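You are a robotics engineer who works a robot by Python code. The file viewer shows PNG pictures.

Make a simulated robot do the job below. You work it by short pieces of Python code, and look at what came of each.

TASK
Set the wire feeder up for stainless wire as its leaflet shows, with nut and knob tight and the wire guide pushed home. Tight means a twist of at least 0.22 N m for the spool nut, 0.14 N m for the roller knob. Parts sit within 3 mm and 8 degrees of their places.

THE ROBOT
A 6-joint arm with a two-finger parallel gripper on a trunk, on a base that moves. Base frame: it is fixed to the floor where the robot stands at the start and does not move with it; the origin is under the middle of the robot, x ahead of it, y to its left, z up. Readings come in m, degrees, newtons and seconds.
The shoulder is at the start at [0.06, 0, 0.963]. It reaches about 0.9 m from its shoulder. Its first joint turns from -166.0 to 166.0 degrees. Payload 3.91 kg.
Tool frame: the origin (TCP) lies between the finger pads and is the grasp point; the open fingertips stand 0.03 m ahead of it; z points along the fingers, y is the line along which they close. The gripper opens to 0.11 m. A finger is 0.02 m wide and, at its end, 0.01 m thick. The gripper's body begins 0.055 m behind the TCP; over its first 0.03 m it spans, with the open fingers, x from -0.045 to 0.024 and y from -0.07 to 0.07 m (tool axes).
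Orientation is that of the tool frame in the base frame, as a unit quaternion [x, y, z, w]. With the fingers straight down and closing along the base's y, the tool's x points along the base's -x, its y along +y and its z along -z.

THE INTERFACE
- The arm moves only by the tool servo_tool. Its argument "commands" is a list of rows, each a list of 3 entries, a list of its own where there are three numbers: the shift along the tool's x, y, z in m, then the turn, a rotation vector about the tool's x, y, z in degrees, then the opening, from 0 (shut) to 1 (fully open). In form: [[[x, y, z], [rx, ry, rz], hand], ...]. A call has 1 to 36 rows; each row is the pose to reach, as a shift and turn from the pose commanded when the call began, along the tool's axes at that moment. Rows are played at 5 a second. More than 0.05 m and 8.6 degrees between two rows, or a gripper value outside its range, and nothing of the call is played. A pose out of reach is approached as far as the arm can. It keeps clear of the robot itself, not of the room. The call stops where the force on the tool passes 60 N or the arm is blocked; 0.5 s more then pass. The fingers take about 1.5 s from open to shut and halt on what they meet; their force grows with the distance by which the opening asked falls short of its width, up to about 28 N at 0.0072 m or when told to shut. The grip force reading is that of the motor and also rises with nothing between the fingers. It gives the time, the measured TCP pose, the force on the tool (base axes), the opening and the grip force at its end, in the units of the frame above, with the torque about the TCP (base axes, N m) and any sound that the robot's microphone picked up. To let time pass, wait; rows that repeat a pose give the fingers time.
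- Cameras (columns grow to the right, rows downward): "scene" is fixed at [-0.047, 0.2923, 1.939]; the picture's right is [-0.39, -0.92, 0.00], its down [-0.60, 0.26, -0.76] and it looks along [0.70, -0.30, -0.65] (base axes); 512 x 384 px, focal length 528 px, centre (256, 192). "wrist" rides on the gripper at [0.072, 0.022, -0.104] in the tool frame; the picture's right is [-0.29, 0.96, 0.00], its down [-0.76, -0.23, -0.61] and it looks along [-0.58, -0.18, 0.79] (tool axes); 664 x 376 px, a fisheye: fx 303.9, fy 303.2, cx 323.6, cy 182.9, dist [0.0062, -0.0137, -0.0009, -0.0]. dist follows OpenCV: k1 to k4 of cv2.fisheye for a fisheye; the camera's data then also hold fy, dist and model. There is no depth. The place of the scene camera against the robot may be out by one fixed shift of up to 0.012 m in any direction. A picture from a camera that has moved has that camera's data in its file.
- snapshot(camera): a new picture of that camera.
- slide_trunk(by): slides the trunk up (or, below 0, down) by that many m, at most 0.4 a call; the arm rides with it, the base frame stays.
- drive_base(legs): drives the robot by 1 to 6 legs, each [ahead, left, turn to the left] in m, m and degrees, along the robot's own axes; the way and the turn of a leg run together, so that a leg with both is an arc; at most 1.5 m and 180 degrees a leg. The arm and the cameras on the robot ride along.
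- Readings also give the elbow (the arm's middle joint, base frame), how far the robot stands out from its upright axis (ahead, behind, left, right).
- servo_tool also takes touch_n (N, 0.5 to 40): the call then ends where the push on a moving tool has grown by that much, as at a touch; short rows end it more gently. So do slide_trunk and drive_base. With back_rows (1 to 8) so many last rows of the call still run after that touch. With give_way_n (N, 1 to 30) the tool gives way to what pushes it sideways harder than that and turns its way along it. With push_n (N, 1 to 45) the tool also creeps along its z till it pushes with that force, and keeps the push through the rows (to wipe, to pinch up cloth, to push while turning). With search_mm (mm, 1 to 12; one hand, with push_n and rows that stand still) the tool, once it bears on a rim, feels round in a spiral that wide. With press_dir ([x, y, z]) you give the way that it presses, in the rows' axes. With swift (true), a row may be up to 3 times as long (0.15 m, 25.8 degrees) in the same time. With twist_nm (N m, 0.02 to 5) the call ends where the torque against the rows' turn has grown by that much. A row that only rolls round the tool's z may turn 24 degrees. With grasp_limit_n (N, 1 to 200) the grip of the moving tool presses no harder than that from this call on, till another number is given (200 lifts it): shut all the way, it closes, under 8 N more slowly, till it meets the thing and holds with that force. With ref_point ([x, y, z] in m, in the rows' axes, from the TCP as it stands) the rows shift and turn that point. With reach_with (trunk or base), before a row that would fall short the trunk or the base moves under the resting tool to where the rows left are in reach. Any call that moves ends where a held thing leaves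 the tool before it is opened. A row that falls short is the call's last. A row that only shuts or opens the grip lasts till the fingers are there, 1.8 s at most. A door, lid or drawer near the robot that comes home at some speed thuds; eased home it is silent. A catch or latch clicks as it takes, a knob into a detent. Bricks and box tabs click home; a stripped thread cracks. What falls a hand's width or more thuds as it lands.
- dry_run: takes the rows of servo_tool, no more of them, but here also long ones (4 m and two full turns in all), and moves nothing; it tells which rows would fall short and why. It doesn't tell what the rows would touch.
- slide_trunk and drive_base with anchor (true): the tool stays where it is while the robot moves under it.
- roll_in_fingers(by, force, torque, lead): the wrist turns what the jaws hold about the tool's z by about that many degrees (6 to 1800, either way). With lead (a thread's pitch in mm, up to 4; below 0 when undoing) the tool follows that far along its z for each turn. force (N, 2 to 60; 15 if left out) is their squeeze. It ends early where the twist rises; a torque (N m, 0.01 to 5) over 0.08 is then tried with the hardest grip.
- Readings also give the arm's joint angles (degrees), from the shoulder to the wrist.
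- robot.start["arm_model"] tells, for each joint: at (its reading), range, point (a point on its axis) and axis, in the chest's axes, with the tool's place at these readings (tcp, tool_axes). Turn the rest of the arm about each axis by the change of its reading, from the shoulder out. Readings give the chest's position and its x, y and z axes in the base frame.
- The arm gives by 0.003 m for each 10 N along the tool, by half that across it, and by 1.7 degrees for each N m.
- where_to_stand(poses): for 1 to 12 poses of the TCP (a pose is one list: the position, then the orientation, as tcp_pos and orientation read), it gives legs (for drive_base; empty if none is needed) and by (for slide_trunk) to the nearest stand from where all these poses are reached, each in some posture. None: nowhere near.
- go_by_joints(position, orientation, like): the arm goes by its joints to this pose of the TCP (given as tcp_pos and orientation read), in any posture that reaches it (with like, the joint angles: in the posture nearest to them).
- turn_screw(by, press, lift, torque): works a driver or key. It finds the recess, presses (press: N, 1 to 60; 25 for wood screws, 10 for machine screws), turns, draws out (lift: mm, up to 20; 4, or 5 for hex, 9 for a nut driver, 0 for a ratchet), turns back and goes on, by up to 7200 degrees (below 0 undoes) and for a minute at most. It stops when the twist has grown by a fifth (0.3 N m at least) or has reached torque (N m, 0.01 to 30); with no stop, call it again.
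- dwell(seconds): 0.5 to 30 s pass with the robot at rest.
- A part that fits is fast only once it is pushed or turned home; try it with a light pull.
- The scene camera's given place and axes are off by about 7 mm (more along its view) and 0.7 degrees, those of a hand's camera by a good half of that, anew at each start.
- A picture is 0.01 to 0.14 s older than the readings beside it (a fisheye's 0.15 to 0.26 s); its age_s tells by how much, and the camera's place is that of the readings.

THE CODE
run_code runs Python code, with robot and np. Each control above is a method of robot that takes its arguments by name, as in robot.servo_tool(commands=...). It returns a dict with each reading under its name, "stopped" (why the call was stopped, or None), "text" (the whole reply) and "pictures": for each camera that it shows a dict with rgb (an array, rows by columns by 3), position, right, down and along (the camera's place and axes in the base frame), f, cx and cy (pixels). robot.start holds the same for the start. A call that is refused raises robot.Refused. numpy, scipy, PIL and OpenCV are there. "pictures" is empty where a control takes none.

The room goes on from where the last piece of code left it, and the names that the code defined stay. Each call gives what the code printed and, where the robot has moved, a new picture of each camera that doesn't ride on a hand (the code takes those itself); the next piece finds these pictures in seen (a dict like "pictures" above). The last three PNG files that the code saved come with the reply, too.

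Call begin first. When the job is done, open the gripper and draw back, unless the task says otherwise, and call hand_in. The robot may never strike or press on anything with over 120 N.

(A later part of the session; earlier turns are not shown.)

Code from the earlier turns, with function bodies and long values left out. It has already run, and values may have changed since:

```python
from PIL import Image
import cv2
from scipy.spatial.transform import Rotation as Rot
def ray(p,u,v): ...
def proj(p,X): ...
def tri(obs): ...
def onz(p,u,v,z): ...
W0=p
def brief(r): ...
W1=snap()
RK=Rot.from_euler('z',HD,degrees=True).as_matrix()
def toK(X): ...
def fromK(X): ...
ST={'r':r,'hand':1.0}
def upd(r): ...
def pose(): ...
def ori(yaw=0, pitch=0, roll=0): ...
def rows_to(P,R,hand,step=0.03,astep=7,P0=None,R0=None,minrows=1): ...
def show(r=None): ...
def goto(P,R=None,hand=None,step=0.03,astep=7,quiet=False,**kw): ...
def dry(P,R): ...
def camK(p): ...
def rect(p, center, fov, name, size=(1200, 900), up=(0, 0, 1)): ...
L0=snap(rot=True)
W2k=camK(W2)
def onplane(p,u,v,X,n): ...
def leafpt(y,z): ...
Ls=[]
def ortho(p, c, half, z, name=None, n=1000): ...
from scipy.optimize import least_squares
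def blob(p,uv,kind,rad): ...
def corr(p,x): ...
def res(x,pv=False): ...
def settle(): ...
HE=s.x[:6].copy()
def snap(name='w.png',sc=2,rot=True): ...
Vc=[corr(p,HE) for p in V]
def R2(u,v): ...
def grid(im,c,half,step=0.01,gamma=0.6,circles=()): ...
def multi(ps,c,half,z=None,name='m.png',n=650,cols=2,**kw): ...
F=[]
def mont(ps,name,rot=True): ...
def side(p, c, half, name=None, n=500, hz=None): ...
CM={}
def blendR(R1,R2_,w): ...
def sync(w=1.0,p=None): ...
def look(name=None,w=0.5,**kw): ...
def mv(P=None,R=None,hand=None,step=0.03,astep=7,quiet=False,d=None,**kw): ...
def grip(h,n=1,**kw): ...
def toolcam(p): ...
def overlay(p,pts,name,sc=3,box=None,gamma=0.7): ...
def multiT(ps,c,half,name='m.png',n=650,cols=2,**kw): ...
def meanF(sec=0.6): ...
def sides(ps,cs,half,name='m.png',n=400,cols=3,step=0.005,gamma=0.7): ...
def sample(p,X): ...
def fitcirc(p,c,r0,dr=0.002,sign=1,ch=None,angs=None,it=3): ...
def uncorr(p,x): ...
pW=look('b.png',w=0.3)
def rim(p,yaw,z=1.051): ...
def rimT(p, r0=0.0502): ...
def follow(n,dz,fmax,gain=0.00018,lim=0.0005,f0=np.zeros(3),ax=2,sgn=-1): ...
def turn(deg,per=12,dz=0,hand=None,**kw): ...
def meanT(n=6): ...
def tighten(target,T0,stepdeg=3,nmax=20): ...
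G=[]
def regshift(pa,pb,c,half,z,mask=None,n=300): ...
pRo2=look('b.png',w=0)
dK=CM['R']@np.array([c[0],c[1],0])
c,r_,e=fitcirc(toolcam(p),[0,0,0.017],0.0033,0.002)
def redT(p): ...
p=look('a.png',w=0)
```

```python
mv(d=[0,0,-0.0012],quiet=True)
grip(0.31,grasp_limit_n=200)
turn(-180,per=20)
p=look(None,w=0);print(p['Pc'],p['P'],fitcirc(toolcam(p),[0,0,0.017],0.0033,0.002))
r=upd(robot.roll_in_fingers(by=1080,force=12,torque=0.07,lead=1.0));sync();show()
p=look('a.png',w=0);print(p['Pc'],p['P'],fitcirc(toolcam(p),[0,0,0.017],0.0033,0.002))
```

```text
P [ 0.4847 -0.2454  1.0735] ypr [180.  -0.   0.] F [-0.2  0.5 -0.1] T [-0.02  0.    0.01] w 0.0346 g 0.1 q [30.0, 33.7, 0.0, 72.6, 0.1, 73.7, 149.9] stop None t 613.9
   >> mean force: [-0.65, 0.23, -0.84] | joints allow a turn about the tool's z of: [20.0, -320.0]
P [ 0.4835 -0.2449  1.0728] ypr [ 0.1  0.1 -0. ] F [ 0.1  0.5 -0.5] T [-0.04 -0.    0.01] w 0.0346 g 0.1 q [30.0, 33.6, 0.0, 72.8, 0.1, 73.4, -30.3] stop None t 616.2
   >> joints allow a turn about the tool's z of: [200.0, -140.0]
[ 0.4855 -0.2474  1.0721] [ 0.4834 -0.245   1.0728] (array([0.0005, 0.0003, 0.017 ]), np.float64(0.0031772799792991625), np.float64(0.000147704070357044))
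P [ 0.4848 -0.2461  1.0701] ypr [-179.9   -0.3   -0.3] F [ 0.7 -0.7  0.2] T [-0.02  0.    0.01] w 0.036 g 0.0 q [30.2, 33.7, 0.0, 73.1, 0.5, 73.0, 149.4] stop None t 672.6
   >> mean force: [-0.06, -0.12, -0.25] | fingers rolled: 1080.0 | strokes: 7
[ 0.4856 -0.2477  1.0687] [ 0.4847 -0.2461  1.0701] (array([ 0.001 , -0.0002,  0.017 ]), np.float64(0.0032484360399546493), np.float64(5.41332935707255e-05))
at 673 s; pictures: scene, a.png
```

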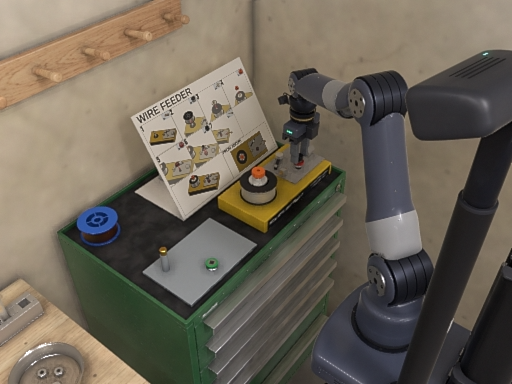

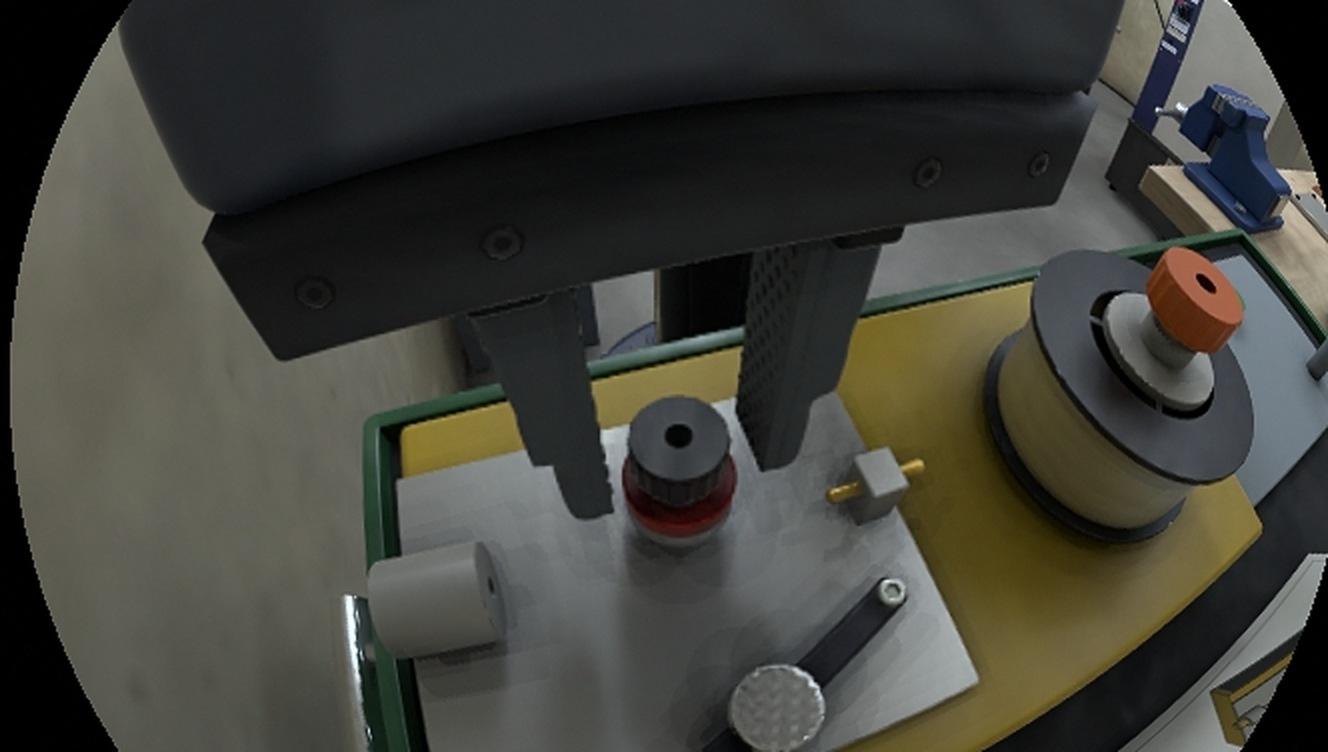

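```python
ST['hand']=0.33
turn(-180,per=20)
mv(R=ori(0,0),quiet=True)
p=look(None,w=0);c,r_,e=fitcirc(toolcam(p),[0,0,0.017],0.0033,0.002);print(c,r_,e)
mv(d=[-(c[0]-0.0007),c[1]+0.0001,0],quiet=True)
r=upd(robot.roll_in_fingers(by=1080,force=12,torque=0.07,lead=1.0));sync();show()
p=look('a.png',w=0);print(p['Pc'],p['P'],fitcirc(toolcam(p),[0,0,0.017],0.0033,0.002))
```

```text
P [ 0.4852 -0.2458  1.07  ] ypr [0.2 0.1 0.4] F [ 0.5 -0.4  0.1] T [ 0.05  0.02 -0.01] w 0.036 g 0.1 q [30.2, 33.9, 0.0, 72.8, 0.5, 73.4, -30.5] stop None t 675.4
   >> joints allow a turn about the tool's z of: [200.0, -140.0]
[-0.     -0.0004  0.017 ] 0.002560718177087396 0.00016636207843210497
P [ 0.4851 -0.2463  1.0703] ypr [-123.4    0.3   -0.3] F [-0.3  0.1 -0.7] T [-0.01  0.    0.01] w 0.0361 g 0.0 q [29.9, 33.9, 0.0, 72.7, -0.4, 73.5, 93.6] stop the twist at the wrist rose to the torque asked for t 692.5
   >> mean force: [-0.37, 0.59, -0.52] | fingers rolled: 149.0 | strokes: 3 | stopped: the twist at the wrist rose to the torque asked for
[ 0.4857 -0.2467  1.0701] [ 0.4851 -0.2463  1.0703] (array([ 0.0018, -0.0002,  0.017 ]), np.float64(0.003146493989539933), np.float64(0.00015191989420345296))
at 693 s; pictures: scene, a.png
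```

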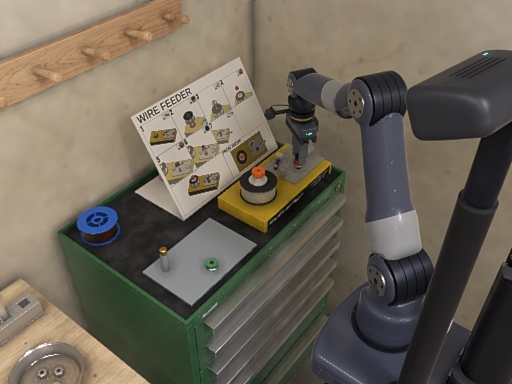

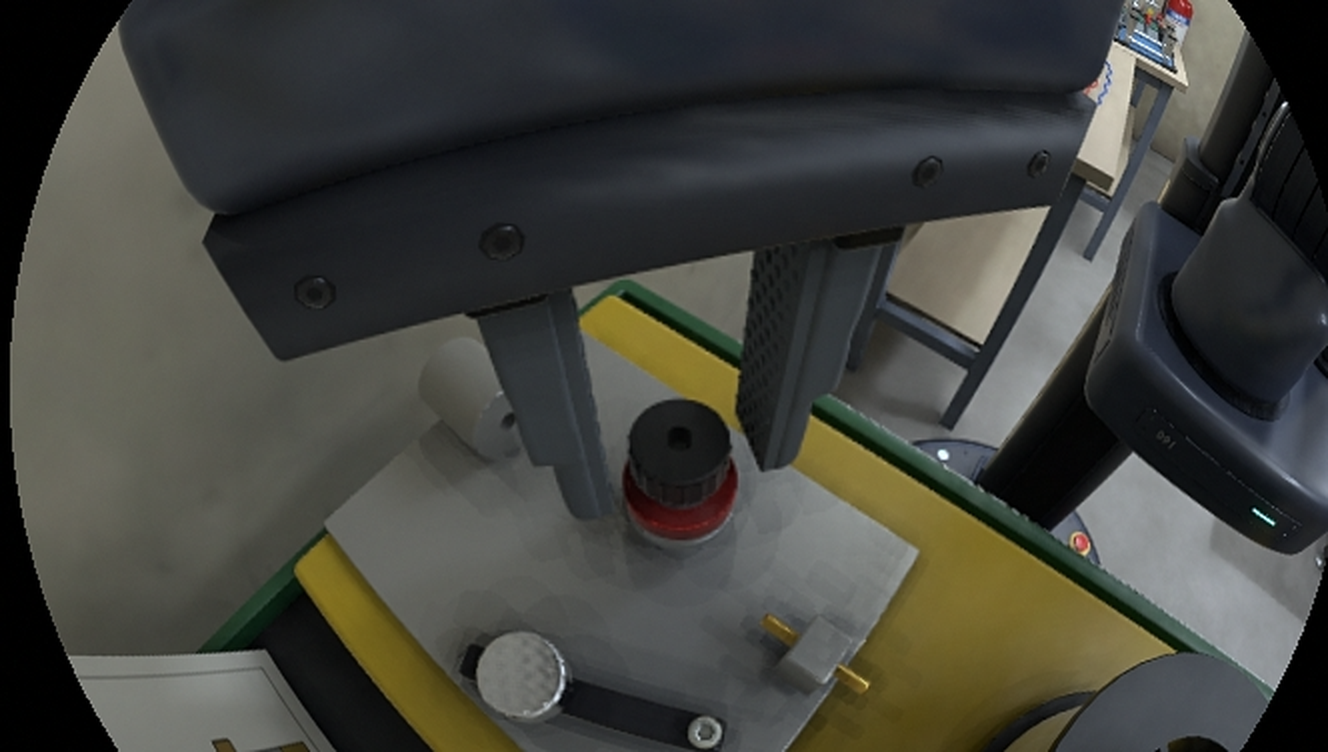

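```python
pk1=p
turn(-123,per=20);mv(R=ori(0,0),quiet=True);pk2=look(None,w=0)
turn(-60,per=20);mv(R=ori(60,0),quiet=True);pk3=look(None,w=0)
def knobT(p,z=0.018):
    q=toolcam(p)
    return fitcirc(q,[0.0005,0,z],0.0115,0.002,angs=np.r_[np.arange(95,266,5)])
for q in (pk1,pk2,pk3):
    c,r_,e=knobT(q);print(c,r_,e,q['Rc']@[c[0],c[1],0])
multiT([pk1,pk2,pk3],[0,0,0.018],0.02,n=440,cols=3,step=0.002,circles=(0.0033,0.0118),gamma=0.5)
```

```text
P [ 0.4847 -0.2465  1.07  ] ypr [-0.6 -0.2 -0.3] F [-0.1 -0.3  0.1] T [-0.    0.04  0.03] w 0.0361 g 0.0 q [30.0, 33.8, 0.0, 73.0, -0.3, 73.2, -29.3] stop None t 695.1
   >> joints allow a turn about the tool's z of: [200.0, -140.0]
P [ 0.4845 -0.2463  1.0703] ypr [59.8  0.  -0.2] F [-0.1  0.7 -0.7] T [-0.   -0.02  0.04] w 0.0361 g 0.0 q [30.0, 33.6, 0.0, 73.2, 0.0, 72.9, -89.9] stop None t 697.2
   >> joints allow a turn about the tool's z of: [260.0, -80.0]
[ 0.0014 -0.0002  0.018 ] 0.011709261524549801 0.0001085295390701544 [ 0.0006  0.0013 -0.    ]
[0.0009 0.0005 0.018 ] 0.011956976111280822 8.131690463818002e-05 [-0.0009  0.0005 -0.    ]
[ 0.0002 -0.0001  0.018 ] 0.011735158368804755 4.7247512148990145e-05 [ 0.     -0.0002  0.    ]
at 698 s; pictures: scene, m.png
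```

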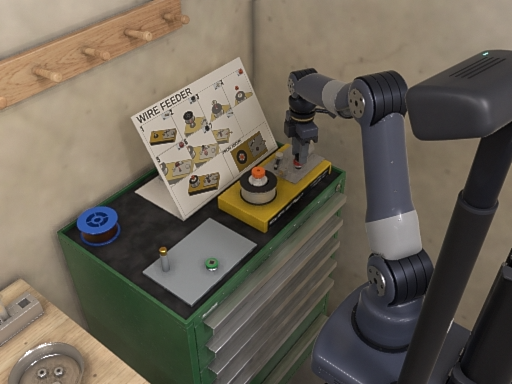

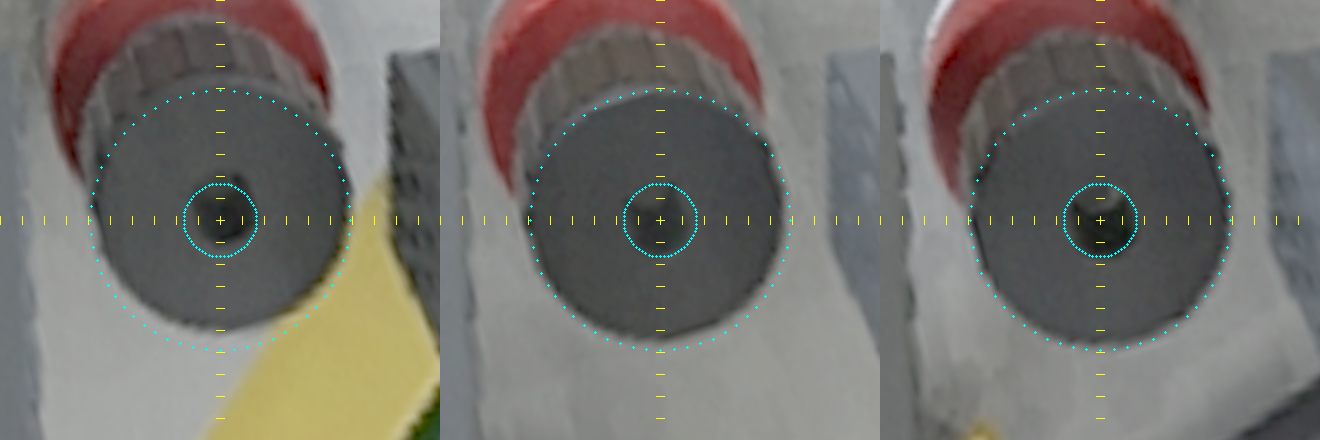

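```python
mv(d=[-0.0001,0.0006,-0.0018],quiet=True)
turn(-50,per=20)
T0,F0=meanT(8);print(T0,F0)
grip(0.0,grasp_limit_n=200)
def tighten2(target,stepdeg,nmax):
    hist=[]
    for i in range(nmax):
        n=max(1,int(np.ceil(stepdeg/3)))
        r=upd(robot.servo_tool(commands=[[[0,0,0],[0,0,stepdeg*k/n],0.0] for k in range(1,n+1)]));CM['R']=CM['R']@Rot.from_rotvec([0,0,stepdeg],degrees=True).as_matrix()
        ex=[l for l in r['text'].split('\n') if 'sound' in l or 'crack' in l or 'click' in l]
        t=[r['ft_torque'][2]]+[upd(robot.servo_tool(commands=[[[0,0,0],[0,0,0],0.0]]))['ft_torque'][2] for k in range(3)]
        print(i,'q7',r['joint angles'][-1],t,round(np.mean(t),3),'F',np.round(np.array(ST['r']['mean force'])@RK,1),'w',r['width'],ex)
        if np.mean(t)>=target or ex or r['joint angles'][-1]>160: break
tighten2(0.17,6,30)
```

```text
P [ 0.4842 -0.2443  1.0681] ypr [109.8  -0.4  -0.2] F [-0.4 -0.3  0.3] T [-0.02 -0.07 -0.02] w 0.0361 g 0.0 q [30.0, 33.6, 0.0, 73.5, -0.2, 72.4, -139.8] stop None t 699.5
   >> joints allow a turn about the tool's z of: [310.0, -30.0]
[-0.0121  0.0065 -0.0112] [-0.0169 -0.0051  0.225 ]
P [ 0.4824 -0.2448  1.0683] ypr [109.7  -0.2  -0.1] F [ 1.4 -0.8  1.3] T [ 0.   -0.01 -0.05] w 0.0231 g 27.8 q [30.0, 33.7, 0.0, 73.3, -0.1, 72.6, -139.7] stop None t 702.7
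   >> mean force: [1.04, 0.6, 0.11] | joints allow a turn about the tool's z of: [310.0, -30.0]
0 q7 -133.6 [0.02, -0.03, -0.1, -0.08] -0.048 F [1.5 3.2 1.7] w 0.022 []
1 q7 -128.0 [0.22, 0.21, 0.22, 0.11] 0.19 F [0.8 1.8 0.8] w 0.0224 []
at 706 s; pictures: scene
```

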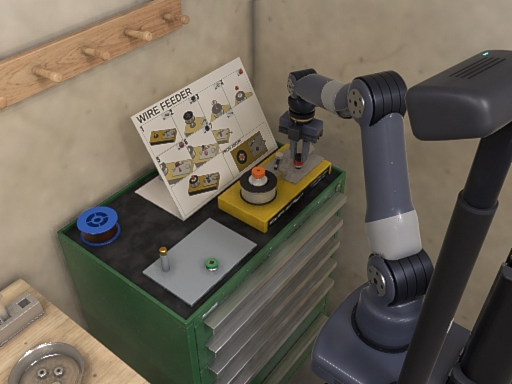

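```python
ka=snap(None)
tighten2(0.26,2,10)
kb=snap(None)
multiT([ka,kb],[0,0,0.017],0.02,n=600,cols=2,step=0.002,gamma=0.45)
```

```text
0 q7 -126.2 [0.24, 0.25, 0.25, 0.23] 0.242 F [2.4 0.4 1.8] w 0.0223 []
1 q7 -124.2 [0.27, 0.2, 0.17, 0.15] 0.198 F [2.  0.  0.9] w 0.0223 []
2 q7 -122.3 [0.23, 0.21, 0.21, 0.2] 0.213 F [ 2.7 -0.6  1.5] w 0.0223 []
3 q7 -120.2 [0.26, 0.23, 0.28, 0.24] 0.252 F [ 2.7 -0.3  1.9] w 0.0223 []
4 q7 -118.6 [0.43, 0.44, 0.41, 0.31] 0.398 F [ 3.1 -0.7  1.7] w 0.0224 []
at 713 s; pictures: scene, m.png
```

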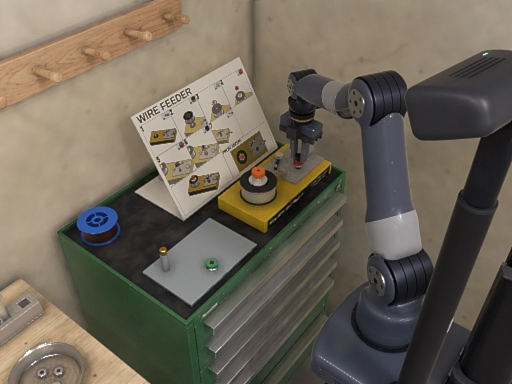

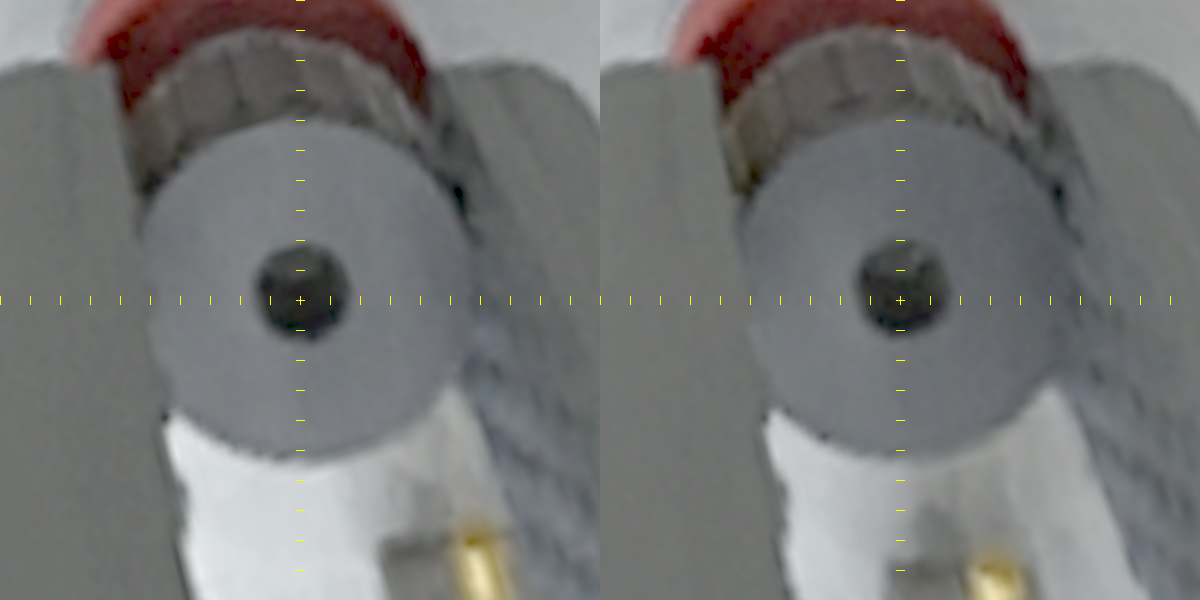

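```python
grip(0.36)
print(ST['r']['text'])
mv(d=[0,0,0.04],step=0.01,quiet=True)
mv(R=ori(0,0),astep=8,quiet=True);look(None,w=1)
mv([0.44,-0.245,1.10],ori(0,20),hand=1.0,quiet=True)
mv([0.43,-0.245,1.075],ori(0,50),quiet=True);ps1=look('a.png',w=0.5);show()
sides([ps1,ps1],[[0.4856,-0.2463,1.032],[0.5040,-0.086,1.067]],0.03,'b.png',n=660,cols=2,gamma=0.6)
```

```text
P [ 0.4829 -0.2445  1.068 ] ypr [88.3 -0.3 -0.2] F [-0.7  0.4  0.3] T [-0.03  0.03  0.  ] w 0.0394 g 0.0 q [29.9, 33.6, 0.0, 73.6, -0.1, 72.5, -118.3] stop None t 714.5
   >> mean force: [0.73, 0.13, -0.15] | joints allow a turn about the tool's z of: [290.0, -50.0]
clock: 714.5
tcp_pos: [0.9996, -0.3086, 1.068]
orientation: [0.851, -0.525, 0.003, 0.0]
force: [-0.8, 0.0, 0.3]
mean force: [0.73, 0.13, -0.15]
ft_torque: [-0.04, 0.01, 0.0]
width: 0.0394
grasp_force: 0.0
joint angles: [29.9, 33.6, 0.0, 73.6, -0.1, 72.5, -118.3]
elbow: [0.6863, -0.2966, 1.4038]
joints allow a turn about the tool's z of: [290.0, -50.0]
trunk travel left (down, up): [-0.522, 0.068]
robot x, y, heading: [0.4584, -0.3231, 28.4]
stands out: [0.542, 0.296, 0.296, 0.343]
chest position: [0.4576, -0.3234, 1.0812]
chest axes: [[0.8803, 0.4744, -0.0007], [-0.4744, 0.8803, 0.0001], [0.0007, 0.0002, 1.0]]
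P [ 0.4298 -0.2446  1.0752] ypr [ 0.1 49.9 -0.1] F [ 0.1  0.5 -0.3] T [ 0.02 -0.02  0.02] w 0.1094 g 0.0 q [48.9, 17.3, 0.0, 110.9, 71.2, 37.6, -103.4] stop None t 721.9
   >> mean force: [-0.26, -0.13, -0.1]
at 722 s; pictures: scene, a.png, b.png
```

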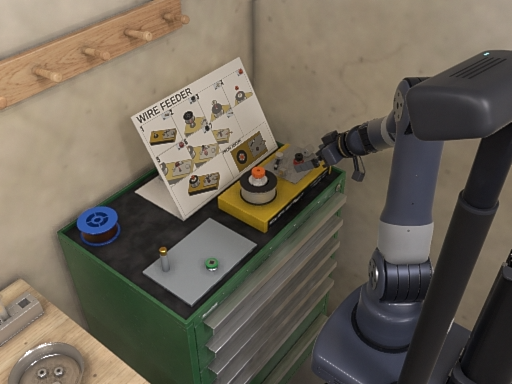

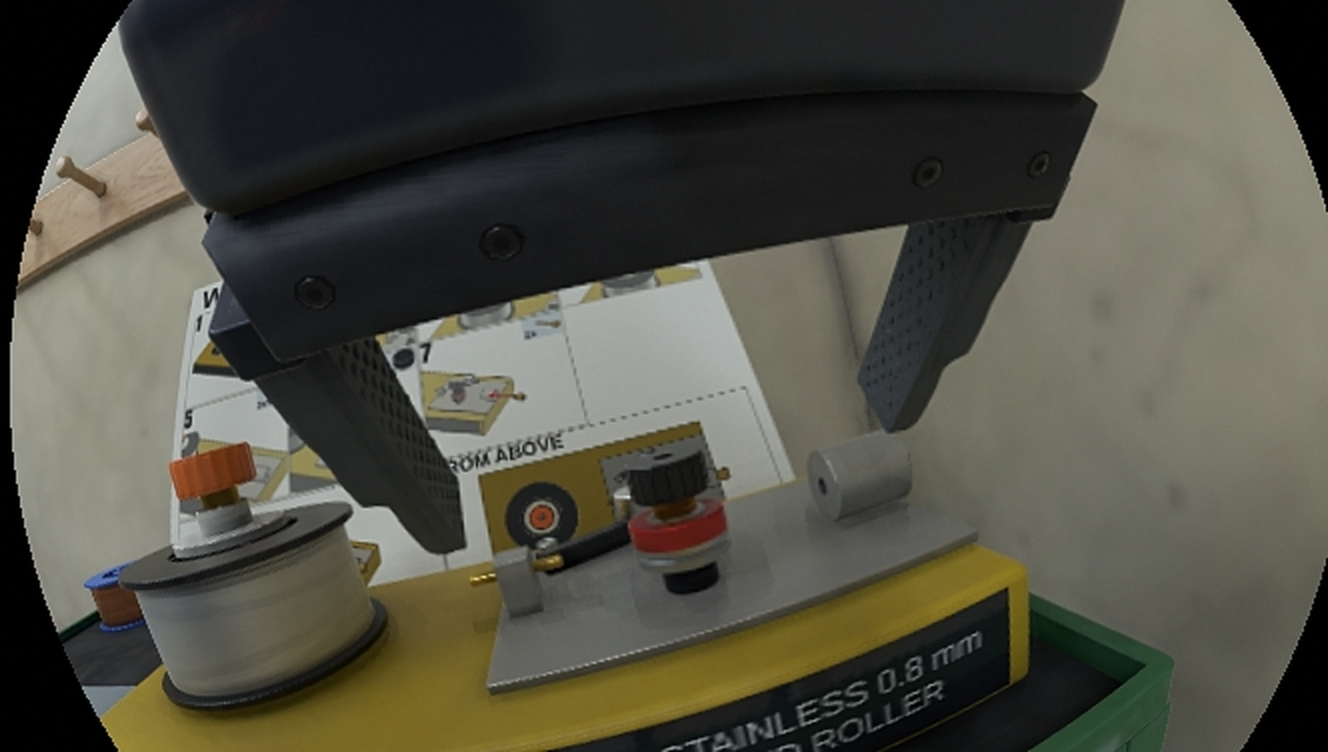

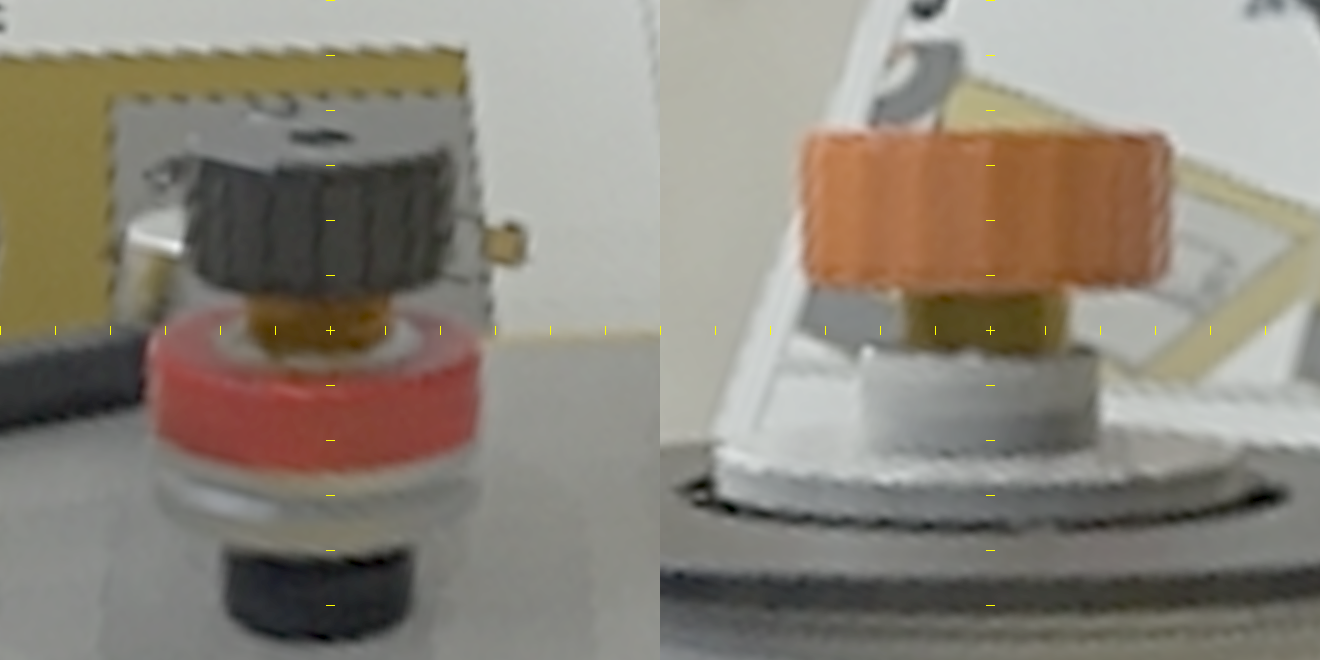

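```python
def wallimg(p,y,x0=0.45,x1=0.80,z0=0.75,z1=1.1,s_=0.002):
    xs,zs=np.meshgrid(np.arange(x1,x0,-s_),np.arange(z1,z0,-s_))
    X=np.stack([xs,np.full(xs.shape,y),zs],-1)
    m=proj(p,X).astype(np.float32)
    return cv2.remap(p['rgb'],m[...,0],m[...,1],cv2.INTER_CUBIC)
ims=[wallimg(p,-0.53,0.3,0.9,0.7,1.3) for p in (Vc[0],F[4],F[5],G[0],ps1,pRo2,corr(Ls[1],HE),corr(L0,HE))]
ims=[np.clip((i.astype(float)-80)*2.5,0,255).astype(np.uint8) for i in ims]
Image.fromarray(np.vstack([np.hstack(ims[:4]),np.hstack(ims[4:])])).save('a.png')
for q,uvs in ((corr(camK(W0),HE),[(252,167),(125,72)]),(corr(camK(W1),HE),[(178,87),(138,3)]),(corr(W2k,HE),[(214,38),(199,2)])):
    print([onz(q,*uv,0) for uv in uvs])
print('inner hole',tri([(pW,*R2(1117,403)),(pRo2,*R2(827,425)),(ps1,*R2(823,485)),(pk1,*R2(507,420)),(G[4],303,944-752),(G[5],1043-664,930-752),(F[6],300,527-376)]))
```

```text
[array([ 0.4255, -0.5141,  0.    ]), array([-0.4463, -0.5218,  0.    ])]
[array([ 0.4113, -0.5149,  0.    ]), array([-0.1143, -0.5209,  0.    ])]
[array([ 0.3765, -0.5104,  0.    ]), array([ 0.174 , -0.5091,  0.    ])]
inner hole (array([ 0.4997, -0.3011,  1.0218]), [array([-0.5, -0.3]), array([ 0.4, -0.3]), array([-1.5,  0.3]), array([-1.3, -0.9]), array([2.4, 0.7]), array([1.1, 0.1]), array([-1.7,  0.2])])
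at 722 s; pictures: a.png
```

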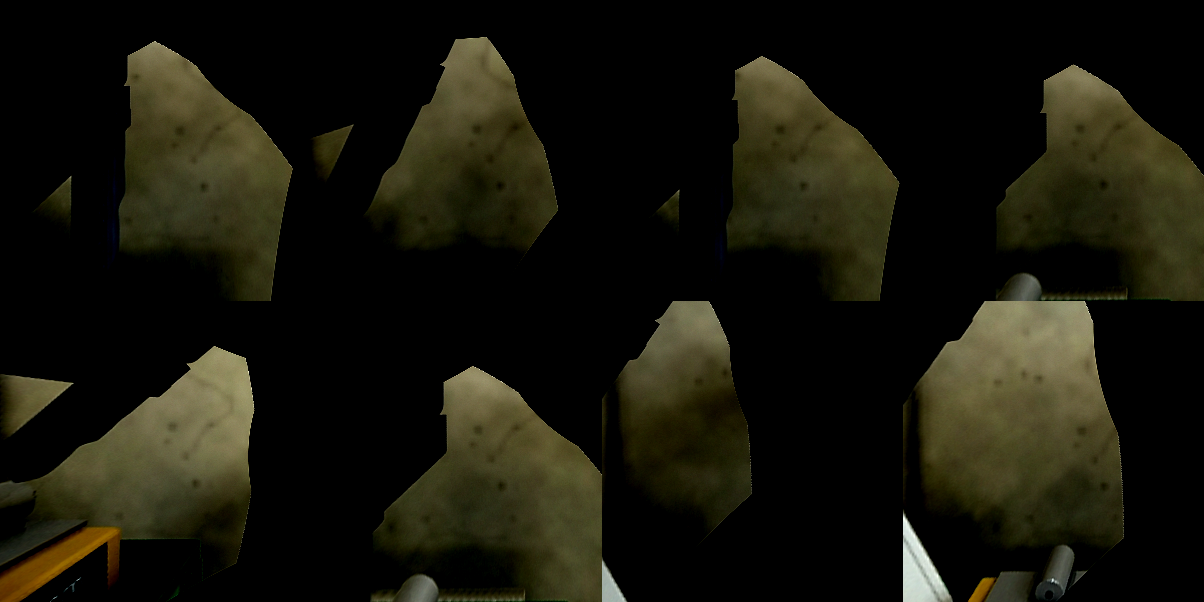

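```python
ps=(Vc[0],F[4],F[5],G[0],ps1,pRo2,corr(Ls[1],HE),corr(L0,HE))
def wpix(i,u,v):
    u-=301*(i%4);v-=301*(i//4)
    X=np.array([0.9-u*0.002,-0.53,1.3-v*0.002]);return (ps[i],*proj(ps[i],X))
print(ims[0].shape)
print(tri([wpix(0,204,187),wpix(1,500,186),wpix(2,804,186),wpix(3,1103,185),wpix(4,196,484),wpix(5,501,486),wpix(7,1104,486)]))
print(tri([wpix(0,180,131),wpix(1,476,129),wpix(2,780,129),wpix(3,1080,128),wpix(4,172,426),wpix(5,478,429),wpix(7,1080,430)]))
Image.fromarray(seen['scene']['rgb']).crop((280,100,420,220)).resize((1120,960),Image.LANCZOS).save('s.png')
```

```text
(301, 301, 3)
(array([ 0.4933, -0.5099,  0.9465]), [array([2.1, 2.1]), array([-1. , -0.6]), array([ 0.9, -0.1]), array([-0.3, -0.9]), array([-0.9,  2.1]), array([-0.3, -0.8]), array([-0. , -0.3])])
(array([ 0.5366, -0.5075,  1.054 ]), [array([1.6, 2.8]), array([-1.3,  0. ]), array([ 0.6, -0.6]), array([ 0.4, -0.2]), array([-0.4,  1.4]), array([ 0.4, -0.1]), array([-0.8, -1.2])])
at 722 s; pictures: s.png
```

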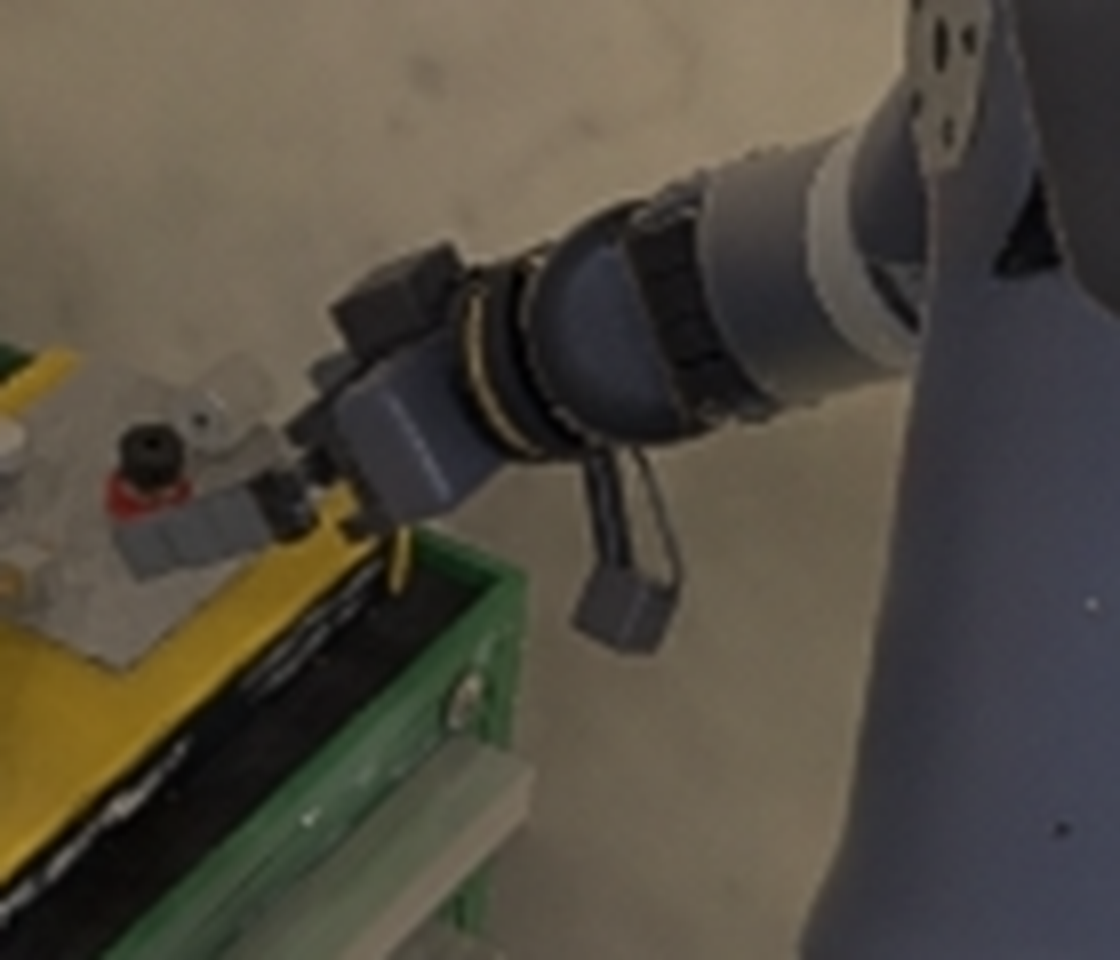

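```python
AM=robot.start['arm_model']
def fk(q,pts=False):
    T=np.eye(4);J=[]
    for i in range(7):
        a=np.array(AM['axis'][i]);pt=np.array(AM['point'][i])
        J.append((T@np.r_[pt,1])[:3])
        if not a.any(): continue
        R_=Rot.from_rotvec(a/np.linalg.norm(a)*np.radians(q[i]-AM['at'][i])).as_matrix()
        M=np.eye(4);M[:3,:3]=R_;M[:3,3]=pt-R_@pt;T=T@M
    ch=toK(ST['r']['chest position'])
    P=(T@np.r_[AM['tcp'],1])[:3]+ch; R=T[:3,:3]@Rot.from_matrix(np.array(AM['tool_axes']).T).as_matrix()
    return (P,R,np.array(J)+ch) if pts else (P,R)
def ik(P,R,q0):
    idx=[0,1,3,4,5,6]
    def f(x):
        q=np.zeros(7);q[idx]=x;p_,r_=fk(q)
        return np.r_[p_-P,0.2*Rot.from_matrix(r_.T@R).as_rotvec()]
    s_=least_squares(f,np.array(q0,float)[idx]);q=np.zeros(7);q[idx]=s_.x
    return q,s_.cost
print(fk(ST['r']['joint angles']),pose())
def oriH(head,down=0):
    # fingers level along heading, camera on top
    z=np.array([1,0,0.]);x=np.array([0,0,1.]);R=np.stack([x,np.cross(z,x),z],1)
    return Rot.from_euler('z',head,degrees=True).as_matrix()@Rot.from_euler('y',down,degrees=True).as_matrix()@R
GU=np.array([0.5330,0.2331,1.0345])
for head in (10,0,-10,-20):
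    R=oriH(head)
    for back,up in ((0.018,0),(0.07,0),(0.018,0.08),(0.07,0.12)):
        P=GU-R[:,2]*back+[0,0,up]
        for q0 in ([-40,20,0,120,130,70,0],[-40,20,0,120,-50,-70,150]):
            q,c_=ik(P,R,q0);print(head,back,up,np.round(q),round(c_,8),np.round(fk(q,True)[2][5],3))
print(ik(np.array([0.4997,-0.395,1.04]),ori(90,0),[40,40,0,60,0,80,-130]))
```

```text
(array([ 0.4288, -0.2447,  1.0744]), array([[-0.6442, -0.0034,  0.7648],
       [-0.0022,  1.    ,  0.0026],
       [-0.7648, -0.    , -0.6442]])) (array([ 0.4298, -0.2446,  1.0752]), array([[-0.6443, -0.0006,  0.7648],
       [-0.0014,  1.    , -0.0004],
       [-0.7648, -0.0013, -0.6443]]))
10 0.018 0 [-37.  45.   0. 115. 209.  72.  -9.] 0.0 [0.313 0.194 1.035]
10 0.018 0 [-37.  45.   0. 115.  29. -73. 171.] 0.0 [0.313 0.194 1.034]
10 0.07 0 [-42.  43.   0. 123. 213.  79.  -7.] 0.0 [0.262 0.185 1.035]
10 0.07 0 [-42.  43.   0. 123.  33. -79. 173.] 0.0 [0.262 0.185 1.034]
10 0.018 0.08 [-37.  31.   0. 116. 212.  60. -17.] 0.0 [0.313 0.194 1.115]
10 0.018 0.08 [-37.  31.   0. 116.  32. -60. 163.] 0.0 [0.313 0.194 1.114]
10 0.07 0.12 [-42.  19.   0. 122. 219.  58. -23.] 0.0 [0.262 0.185 1.155]
10 0.07 0.12 [-42.  19.   0. 123.  39. -58. 157.] 0.0 [0.262 0.185 1.154]
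0 0.018 0 [-43.  46.   0. 111. 225.  74. -16.] 0.0 [0.31  0.233 1.035]
0 0.018 0 [-43.  46.   0. 111.  45. -74. 164.] 0.0 [0.31  0.233 1.034]
0 0.07 0 [-49.  44.   0. 118. 231.  78. -14.] 0.0 [0.258 0.233 1.035]
0 0.07 0 [-49.  44.   0. 118.  51. -78. 166.] 0.0 [0.258 0.233 1.034]
0 0.018 0.08 [-43.  33.   0. 112. 229.  65. -26.] 0.0 [0.31  0.233 1.115]
0 0.018 0.08 [-43.  33.   0. 112.  49. -65. 154.] 0.0 [0.31  0.233 1.114]
0 0.07 0.12 [-49.  22.   0. 117. 237.  65. -33.] 0.0 [0.258 0.233 1.155]
0 0.07 0.12 [-49.  23.   0. 117.  57. -65. 147.] 0.0 [0.258 0.233 1.154]
-10 0.018 0 [-47.  48.   0. 106. 240.  76. -23.] 0.0 [0.313 0.272 1.035]
-10 0.018 0 [-47.  48.   0. 106.  60. -76. 157.] 0.0 [0.313 0.272 1.034]
-10 0.07 0 [-54.  46.   0. 111. 246.  80. -21.] 0.0 [0.262 0.281 1.035]
-10 0.07 0 [-54.  46.   0. 111.  66. -80. 159.] 0.0 [0.262 0.281 1.034]
-10 0.018 0.08 [-47.  35.   0. 106. 243.  70. -34.] 0.0 [0.313 0.272 1.115]
-10 0.018 0.08 [-47.  35.   0. 106.  63. -70. 146.] 0.0 [0.313 0.272 1.114]
-10 0.07 0.12 [-54.  27.   0. 110. 251.  73. -40.] 0.0 [0.262 0.281 1.155]
-10 0.07 0.12 [-54.  27.   0. 110.  71. -73. 140.] 0.0 [0.262 0.281 1.154]
-20 0.018 0 [-49.  50.   0.  99. 252.  80. -29.] 0.0 [0.323 0.309 1.035]
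-20 0.018 0 [-49.  50.   0.  99.  72. -80. 151.] 0.0 [0.323 0.309 1.034]
-20 0.07 0 [-57.  49.   0. 102. 258.  84. -28.] 0.0 [0.275 0.327 1.035]
-20 0.07 0 [-57.  49.   0. 102.  78. -84. 152.] 0.0 [0.275 0.327 1.034]
-20 0.018 0.08 [-49.  39.   0.  99. 254.  76. -40.] 0.0 [0.323 0.309 1.115]
-20 0.018 0.08 [-49.  39.   0.  99.  74. -76. 140.] 0.0 [0.323 0.309 1.114]
-20 0.07 0.12 [-57.  32.   0. 101. 261.  80. -46.] 0.0 [0.275 0.327 1.155]
-20 0.07 0.12 [-57.  32.   0. 101.  81. -80. 134.] 0.0 [0.275 0.327 1.154]
(array([  41.8148,   51.4745,    0.    ,   48.3015,   -0.0317,   80.2153, -131.806 ]), np.float64(3.43220248124315e-16))
at 722 s; pictures: none, as the robot has not moved
```

```python
mv([0.43,-0.245,1.13],ori(0,30),quiet=True)
mv([0.49,-0.30,1.13],ori(0,0),quiet=True)
mv([0.4997,-0.30,1.12],ori(90,0),hand=0.6,astep=8,quiet=True);look(None,w=0.7)
H=[]
for P in ([0.4997,-0.355,1.11],[0.4997,-0.37,1.06],[0.4997,-0.38,1.04]):
    r=mv(P,ori(90,0),step=0.008,touch_n=4);print(r['stands out'])
    if r['stopped']: break
    H.append(look('a.png',w=0.5))
mont(H,'b.png')
```

```text
P [ 0.499  -0.3546  1.1109] ypr [90.1  0.1 -0.1] F [-0.2  0.1  0.5] T [-0.02  0.01  0.  ] w 0.0662 g 0.2 q [38.9, 43.9, 0.0, 49.5, 0.1, 86.6, -129.1] stop None t 730.4
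   >> joints allow a turn about the tool's z of: [300.0, -40.0]
[0.557, 0.296, 0.296, 0.454]
P [ 0.4985 -0.3685  1.0595] ypr [90.1  0.1 -0.1] F [-0.6  0.8 -0.7] T [0.01 0.03 0.01] w 0.0662 g 0.1 q [40.0, 47.2, 0.0, 52.4, 0.0, 80.3, -130.2] stop None t 733.5
   >> joints allow a turn about the tool's z of: [300.0, -40.0]
[0.556, 0.296, 0.296, 0.468]
P [ 0.4979 -0.3779  1.0413] ypr [89.6  0.2 -0. ] F [ 0.1 -0.3  0.4] T [-0.02  0.   -0.04] w 0.0662 g 0.2 q [40.7, 49.2, 0.0, 52.2, 0.1, 78.6, -130.4] stop None t 735.3
   >> joints allow a turn about the tool's z of: [300.0, -40.0]
[0.556, 0.296, 0.296, 0.478]
at 736 s; pictures: scene, a.png, b.png
```

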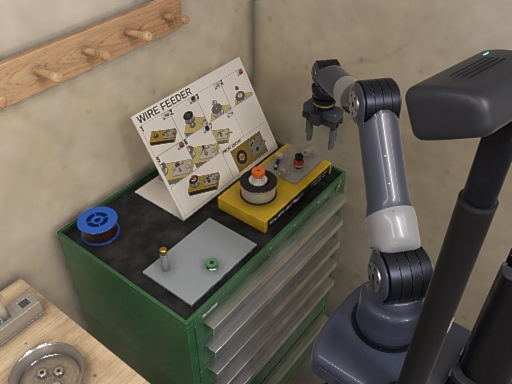

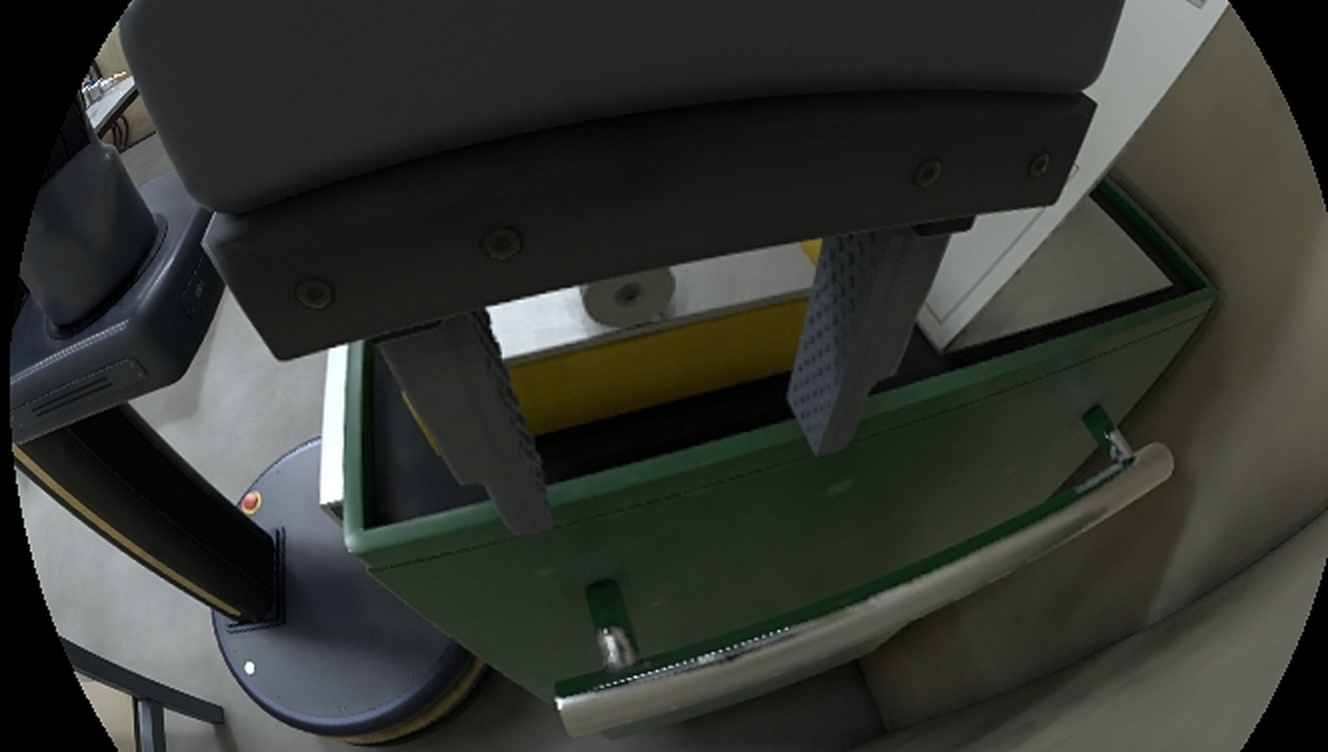

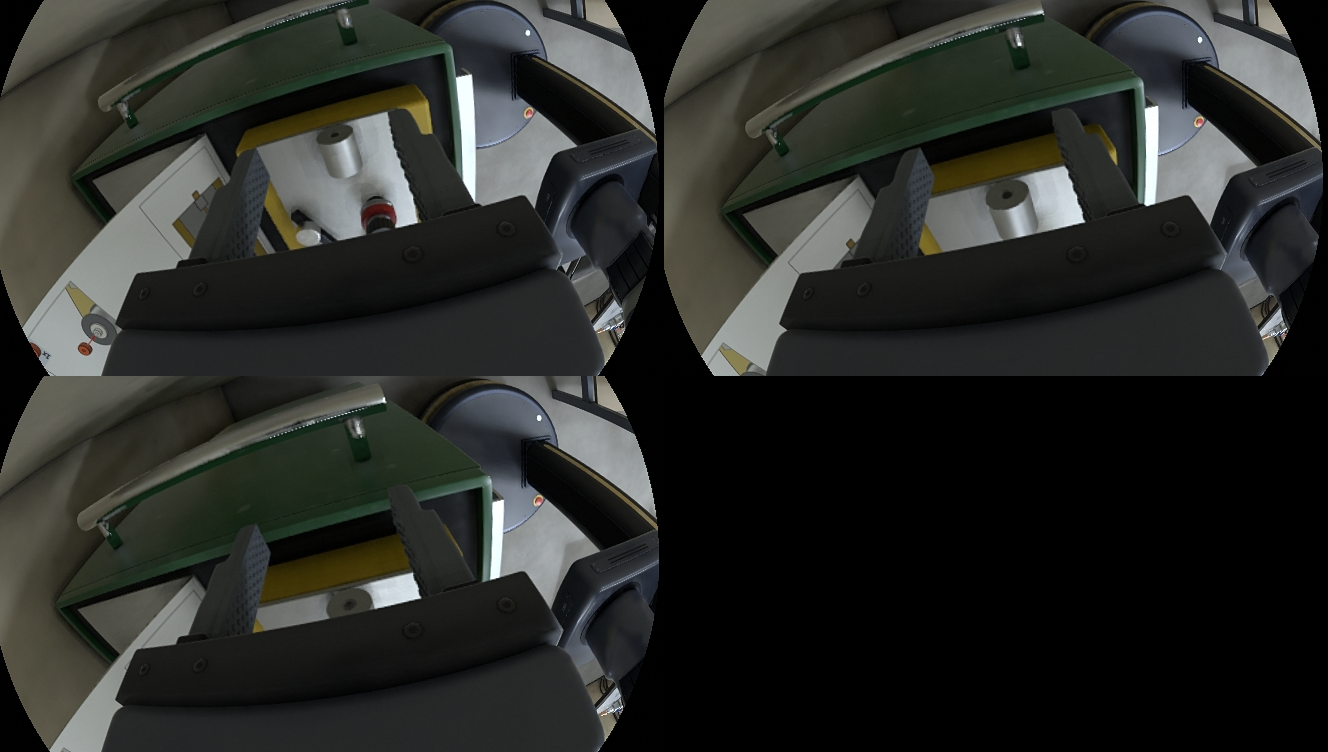

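```python
def planeY(p,c,half,n=440):
    s_=2*half/n
    jj,ii=np.meshgrid(np.arange(n)-n/2,np.arange(n)-n/2)
    X=np.stack([c[0]+jj*s_,np.full(ii.shape,c[1]),c[2]-ii*s_],-1)
    m=proj(p,X).astype(np.float32)
    return cv2.remap(p['rgb'],m[...,0],m[...,1],cv2.INTER_CUBIC)
print(tri([(H[0],335,134),(H[1],1007-664,195),(H[2],349,604-376)]))
for q in H: print(q['Pc'],q['P'])
SO=np.array([0.4997,-0.331,1.0225])
SI=np.array([0.4997,-0.301,1.0225])
top=np.hstack([grid(planeY(q,SO,0.02),SO,0.02,step=0.002,circles=(0.014,0.003),gamma=0.6) for q in H])
bot=np.hstack([grid(planeY(q,SI,0.02),SO,0.02,step=0.002,circles=(0.014,0.003),gamma=0.6) for q in (pk1,ps1,pW)])
Image.fromarray(np.vstack([top,bot])).save('b.png')
multi([ps1,G[1],pRo2,F[7]],np.array([0.4997,-0.316,1.0225]),0.03,n=500,step=0.005,name='c.png')
# wall-floor line seen from beside the wall
print([onz(H[2],*R2(u,v),0) for u,v in ((888,731),)],[onz(H[0],u,v,0) for u,v in ((222,2),)])
```

```text
(array([ 0.5001, -0.3314,  1.0216]), [array([1.2, 0.1]), array([-1.4, -0.6]), array([-0. ,  0.5])])
[ 0.5007 -0.3568  1.1096] [ 0.499  -0.3545  1.1108]
[ 0.4986 -0.3708  1.0595] [ 0.4987 -0.3682  1.0596]
[ 0.4989 -0.3809  1.0403] [ 0.4978 -0.3777  1.0414]
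[array([ 0.8612, -0.5092,  0.    ])] [array([ 0.8671, -0.5144,  0.    ])]
at 736 s; pictures: b.png, c.png
```

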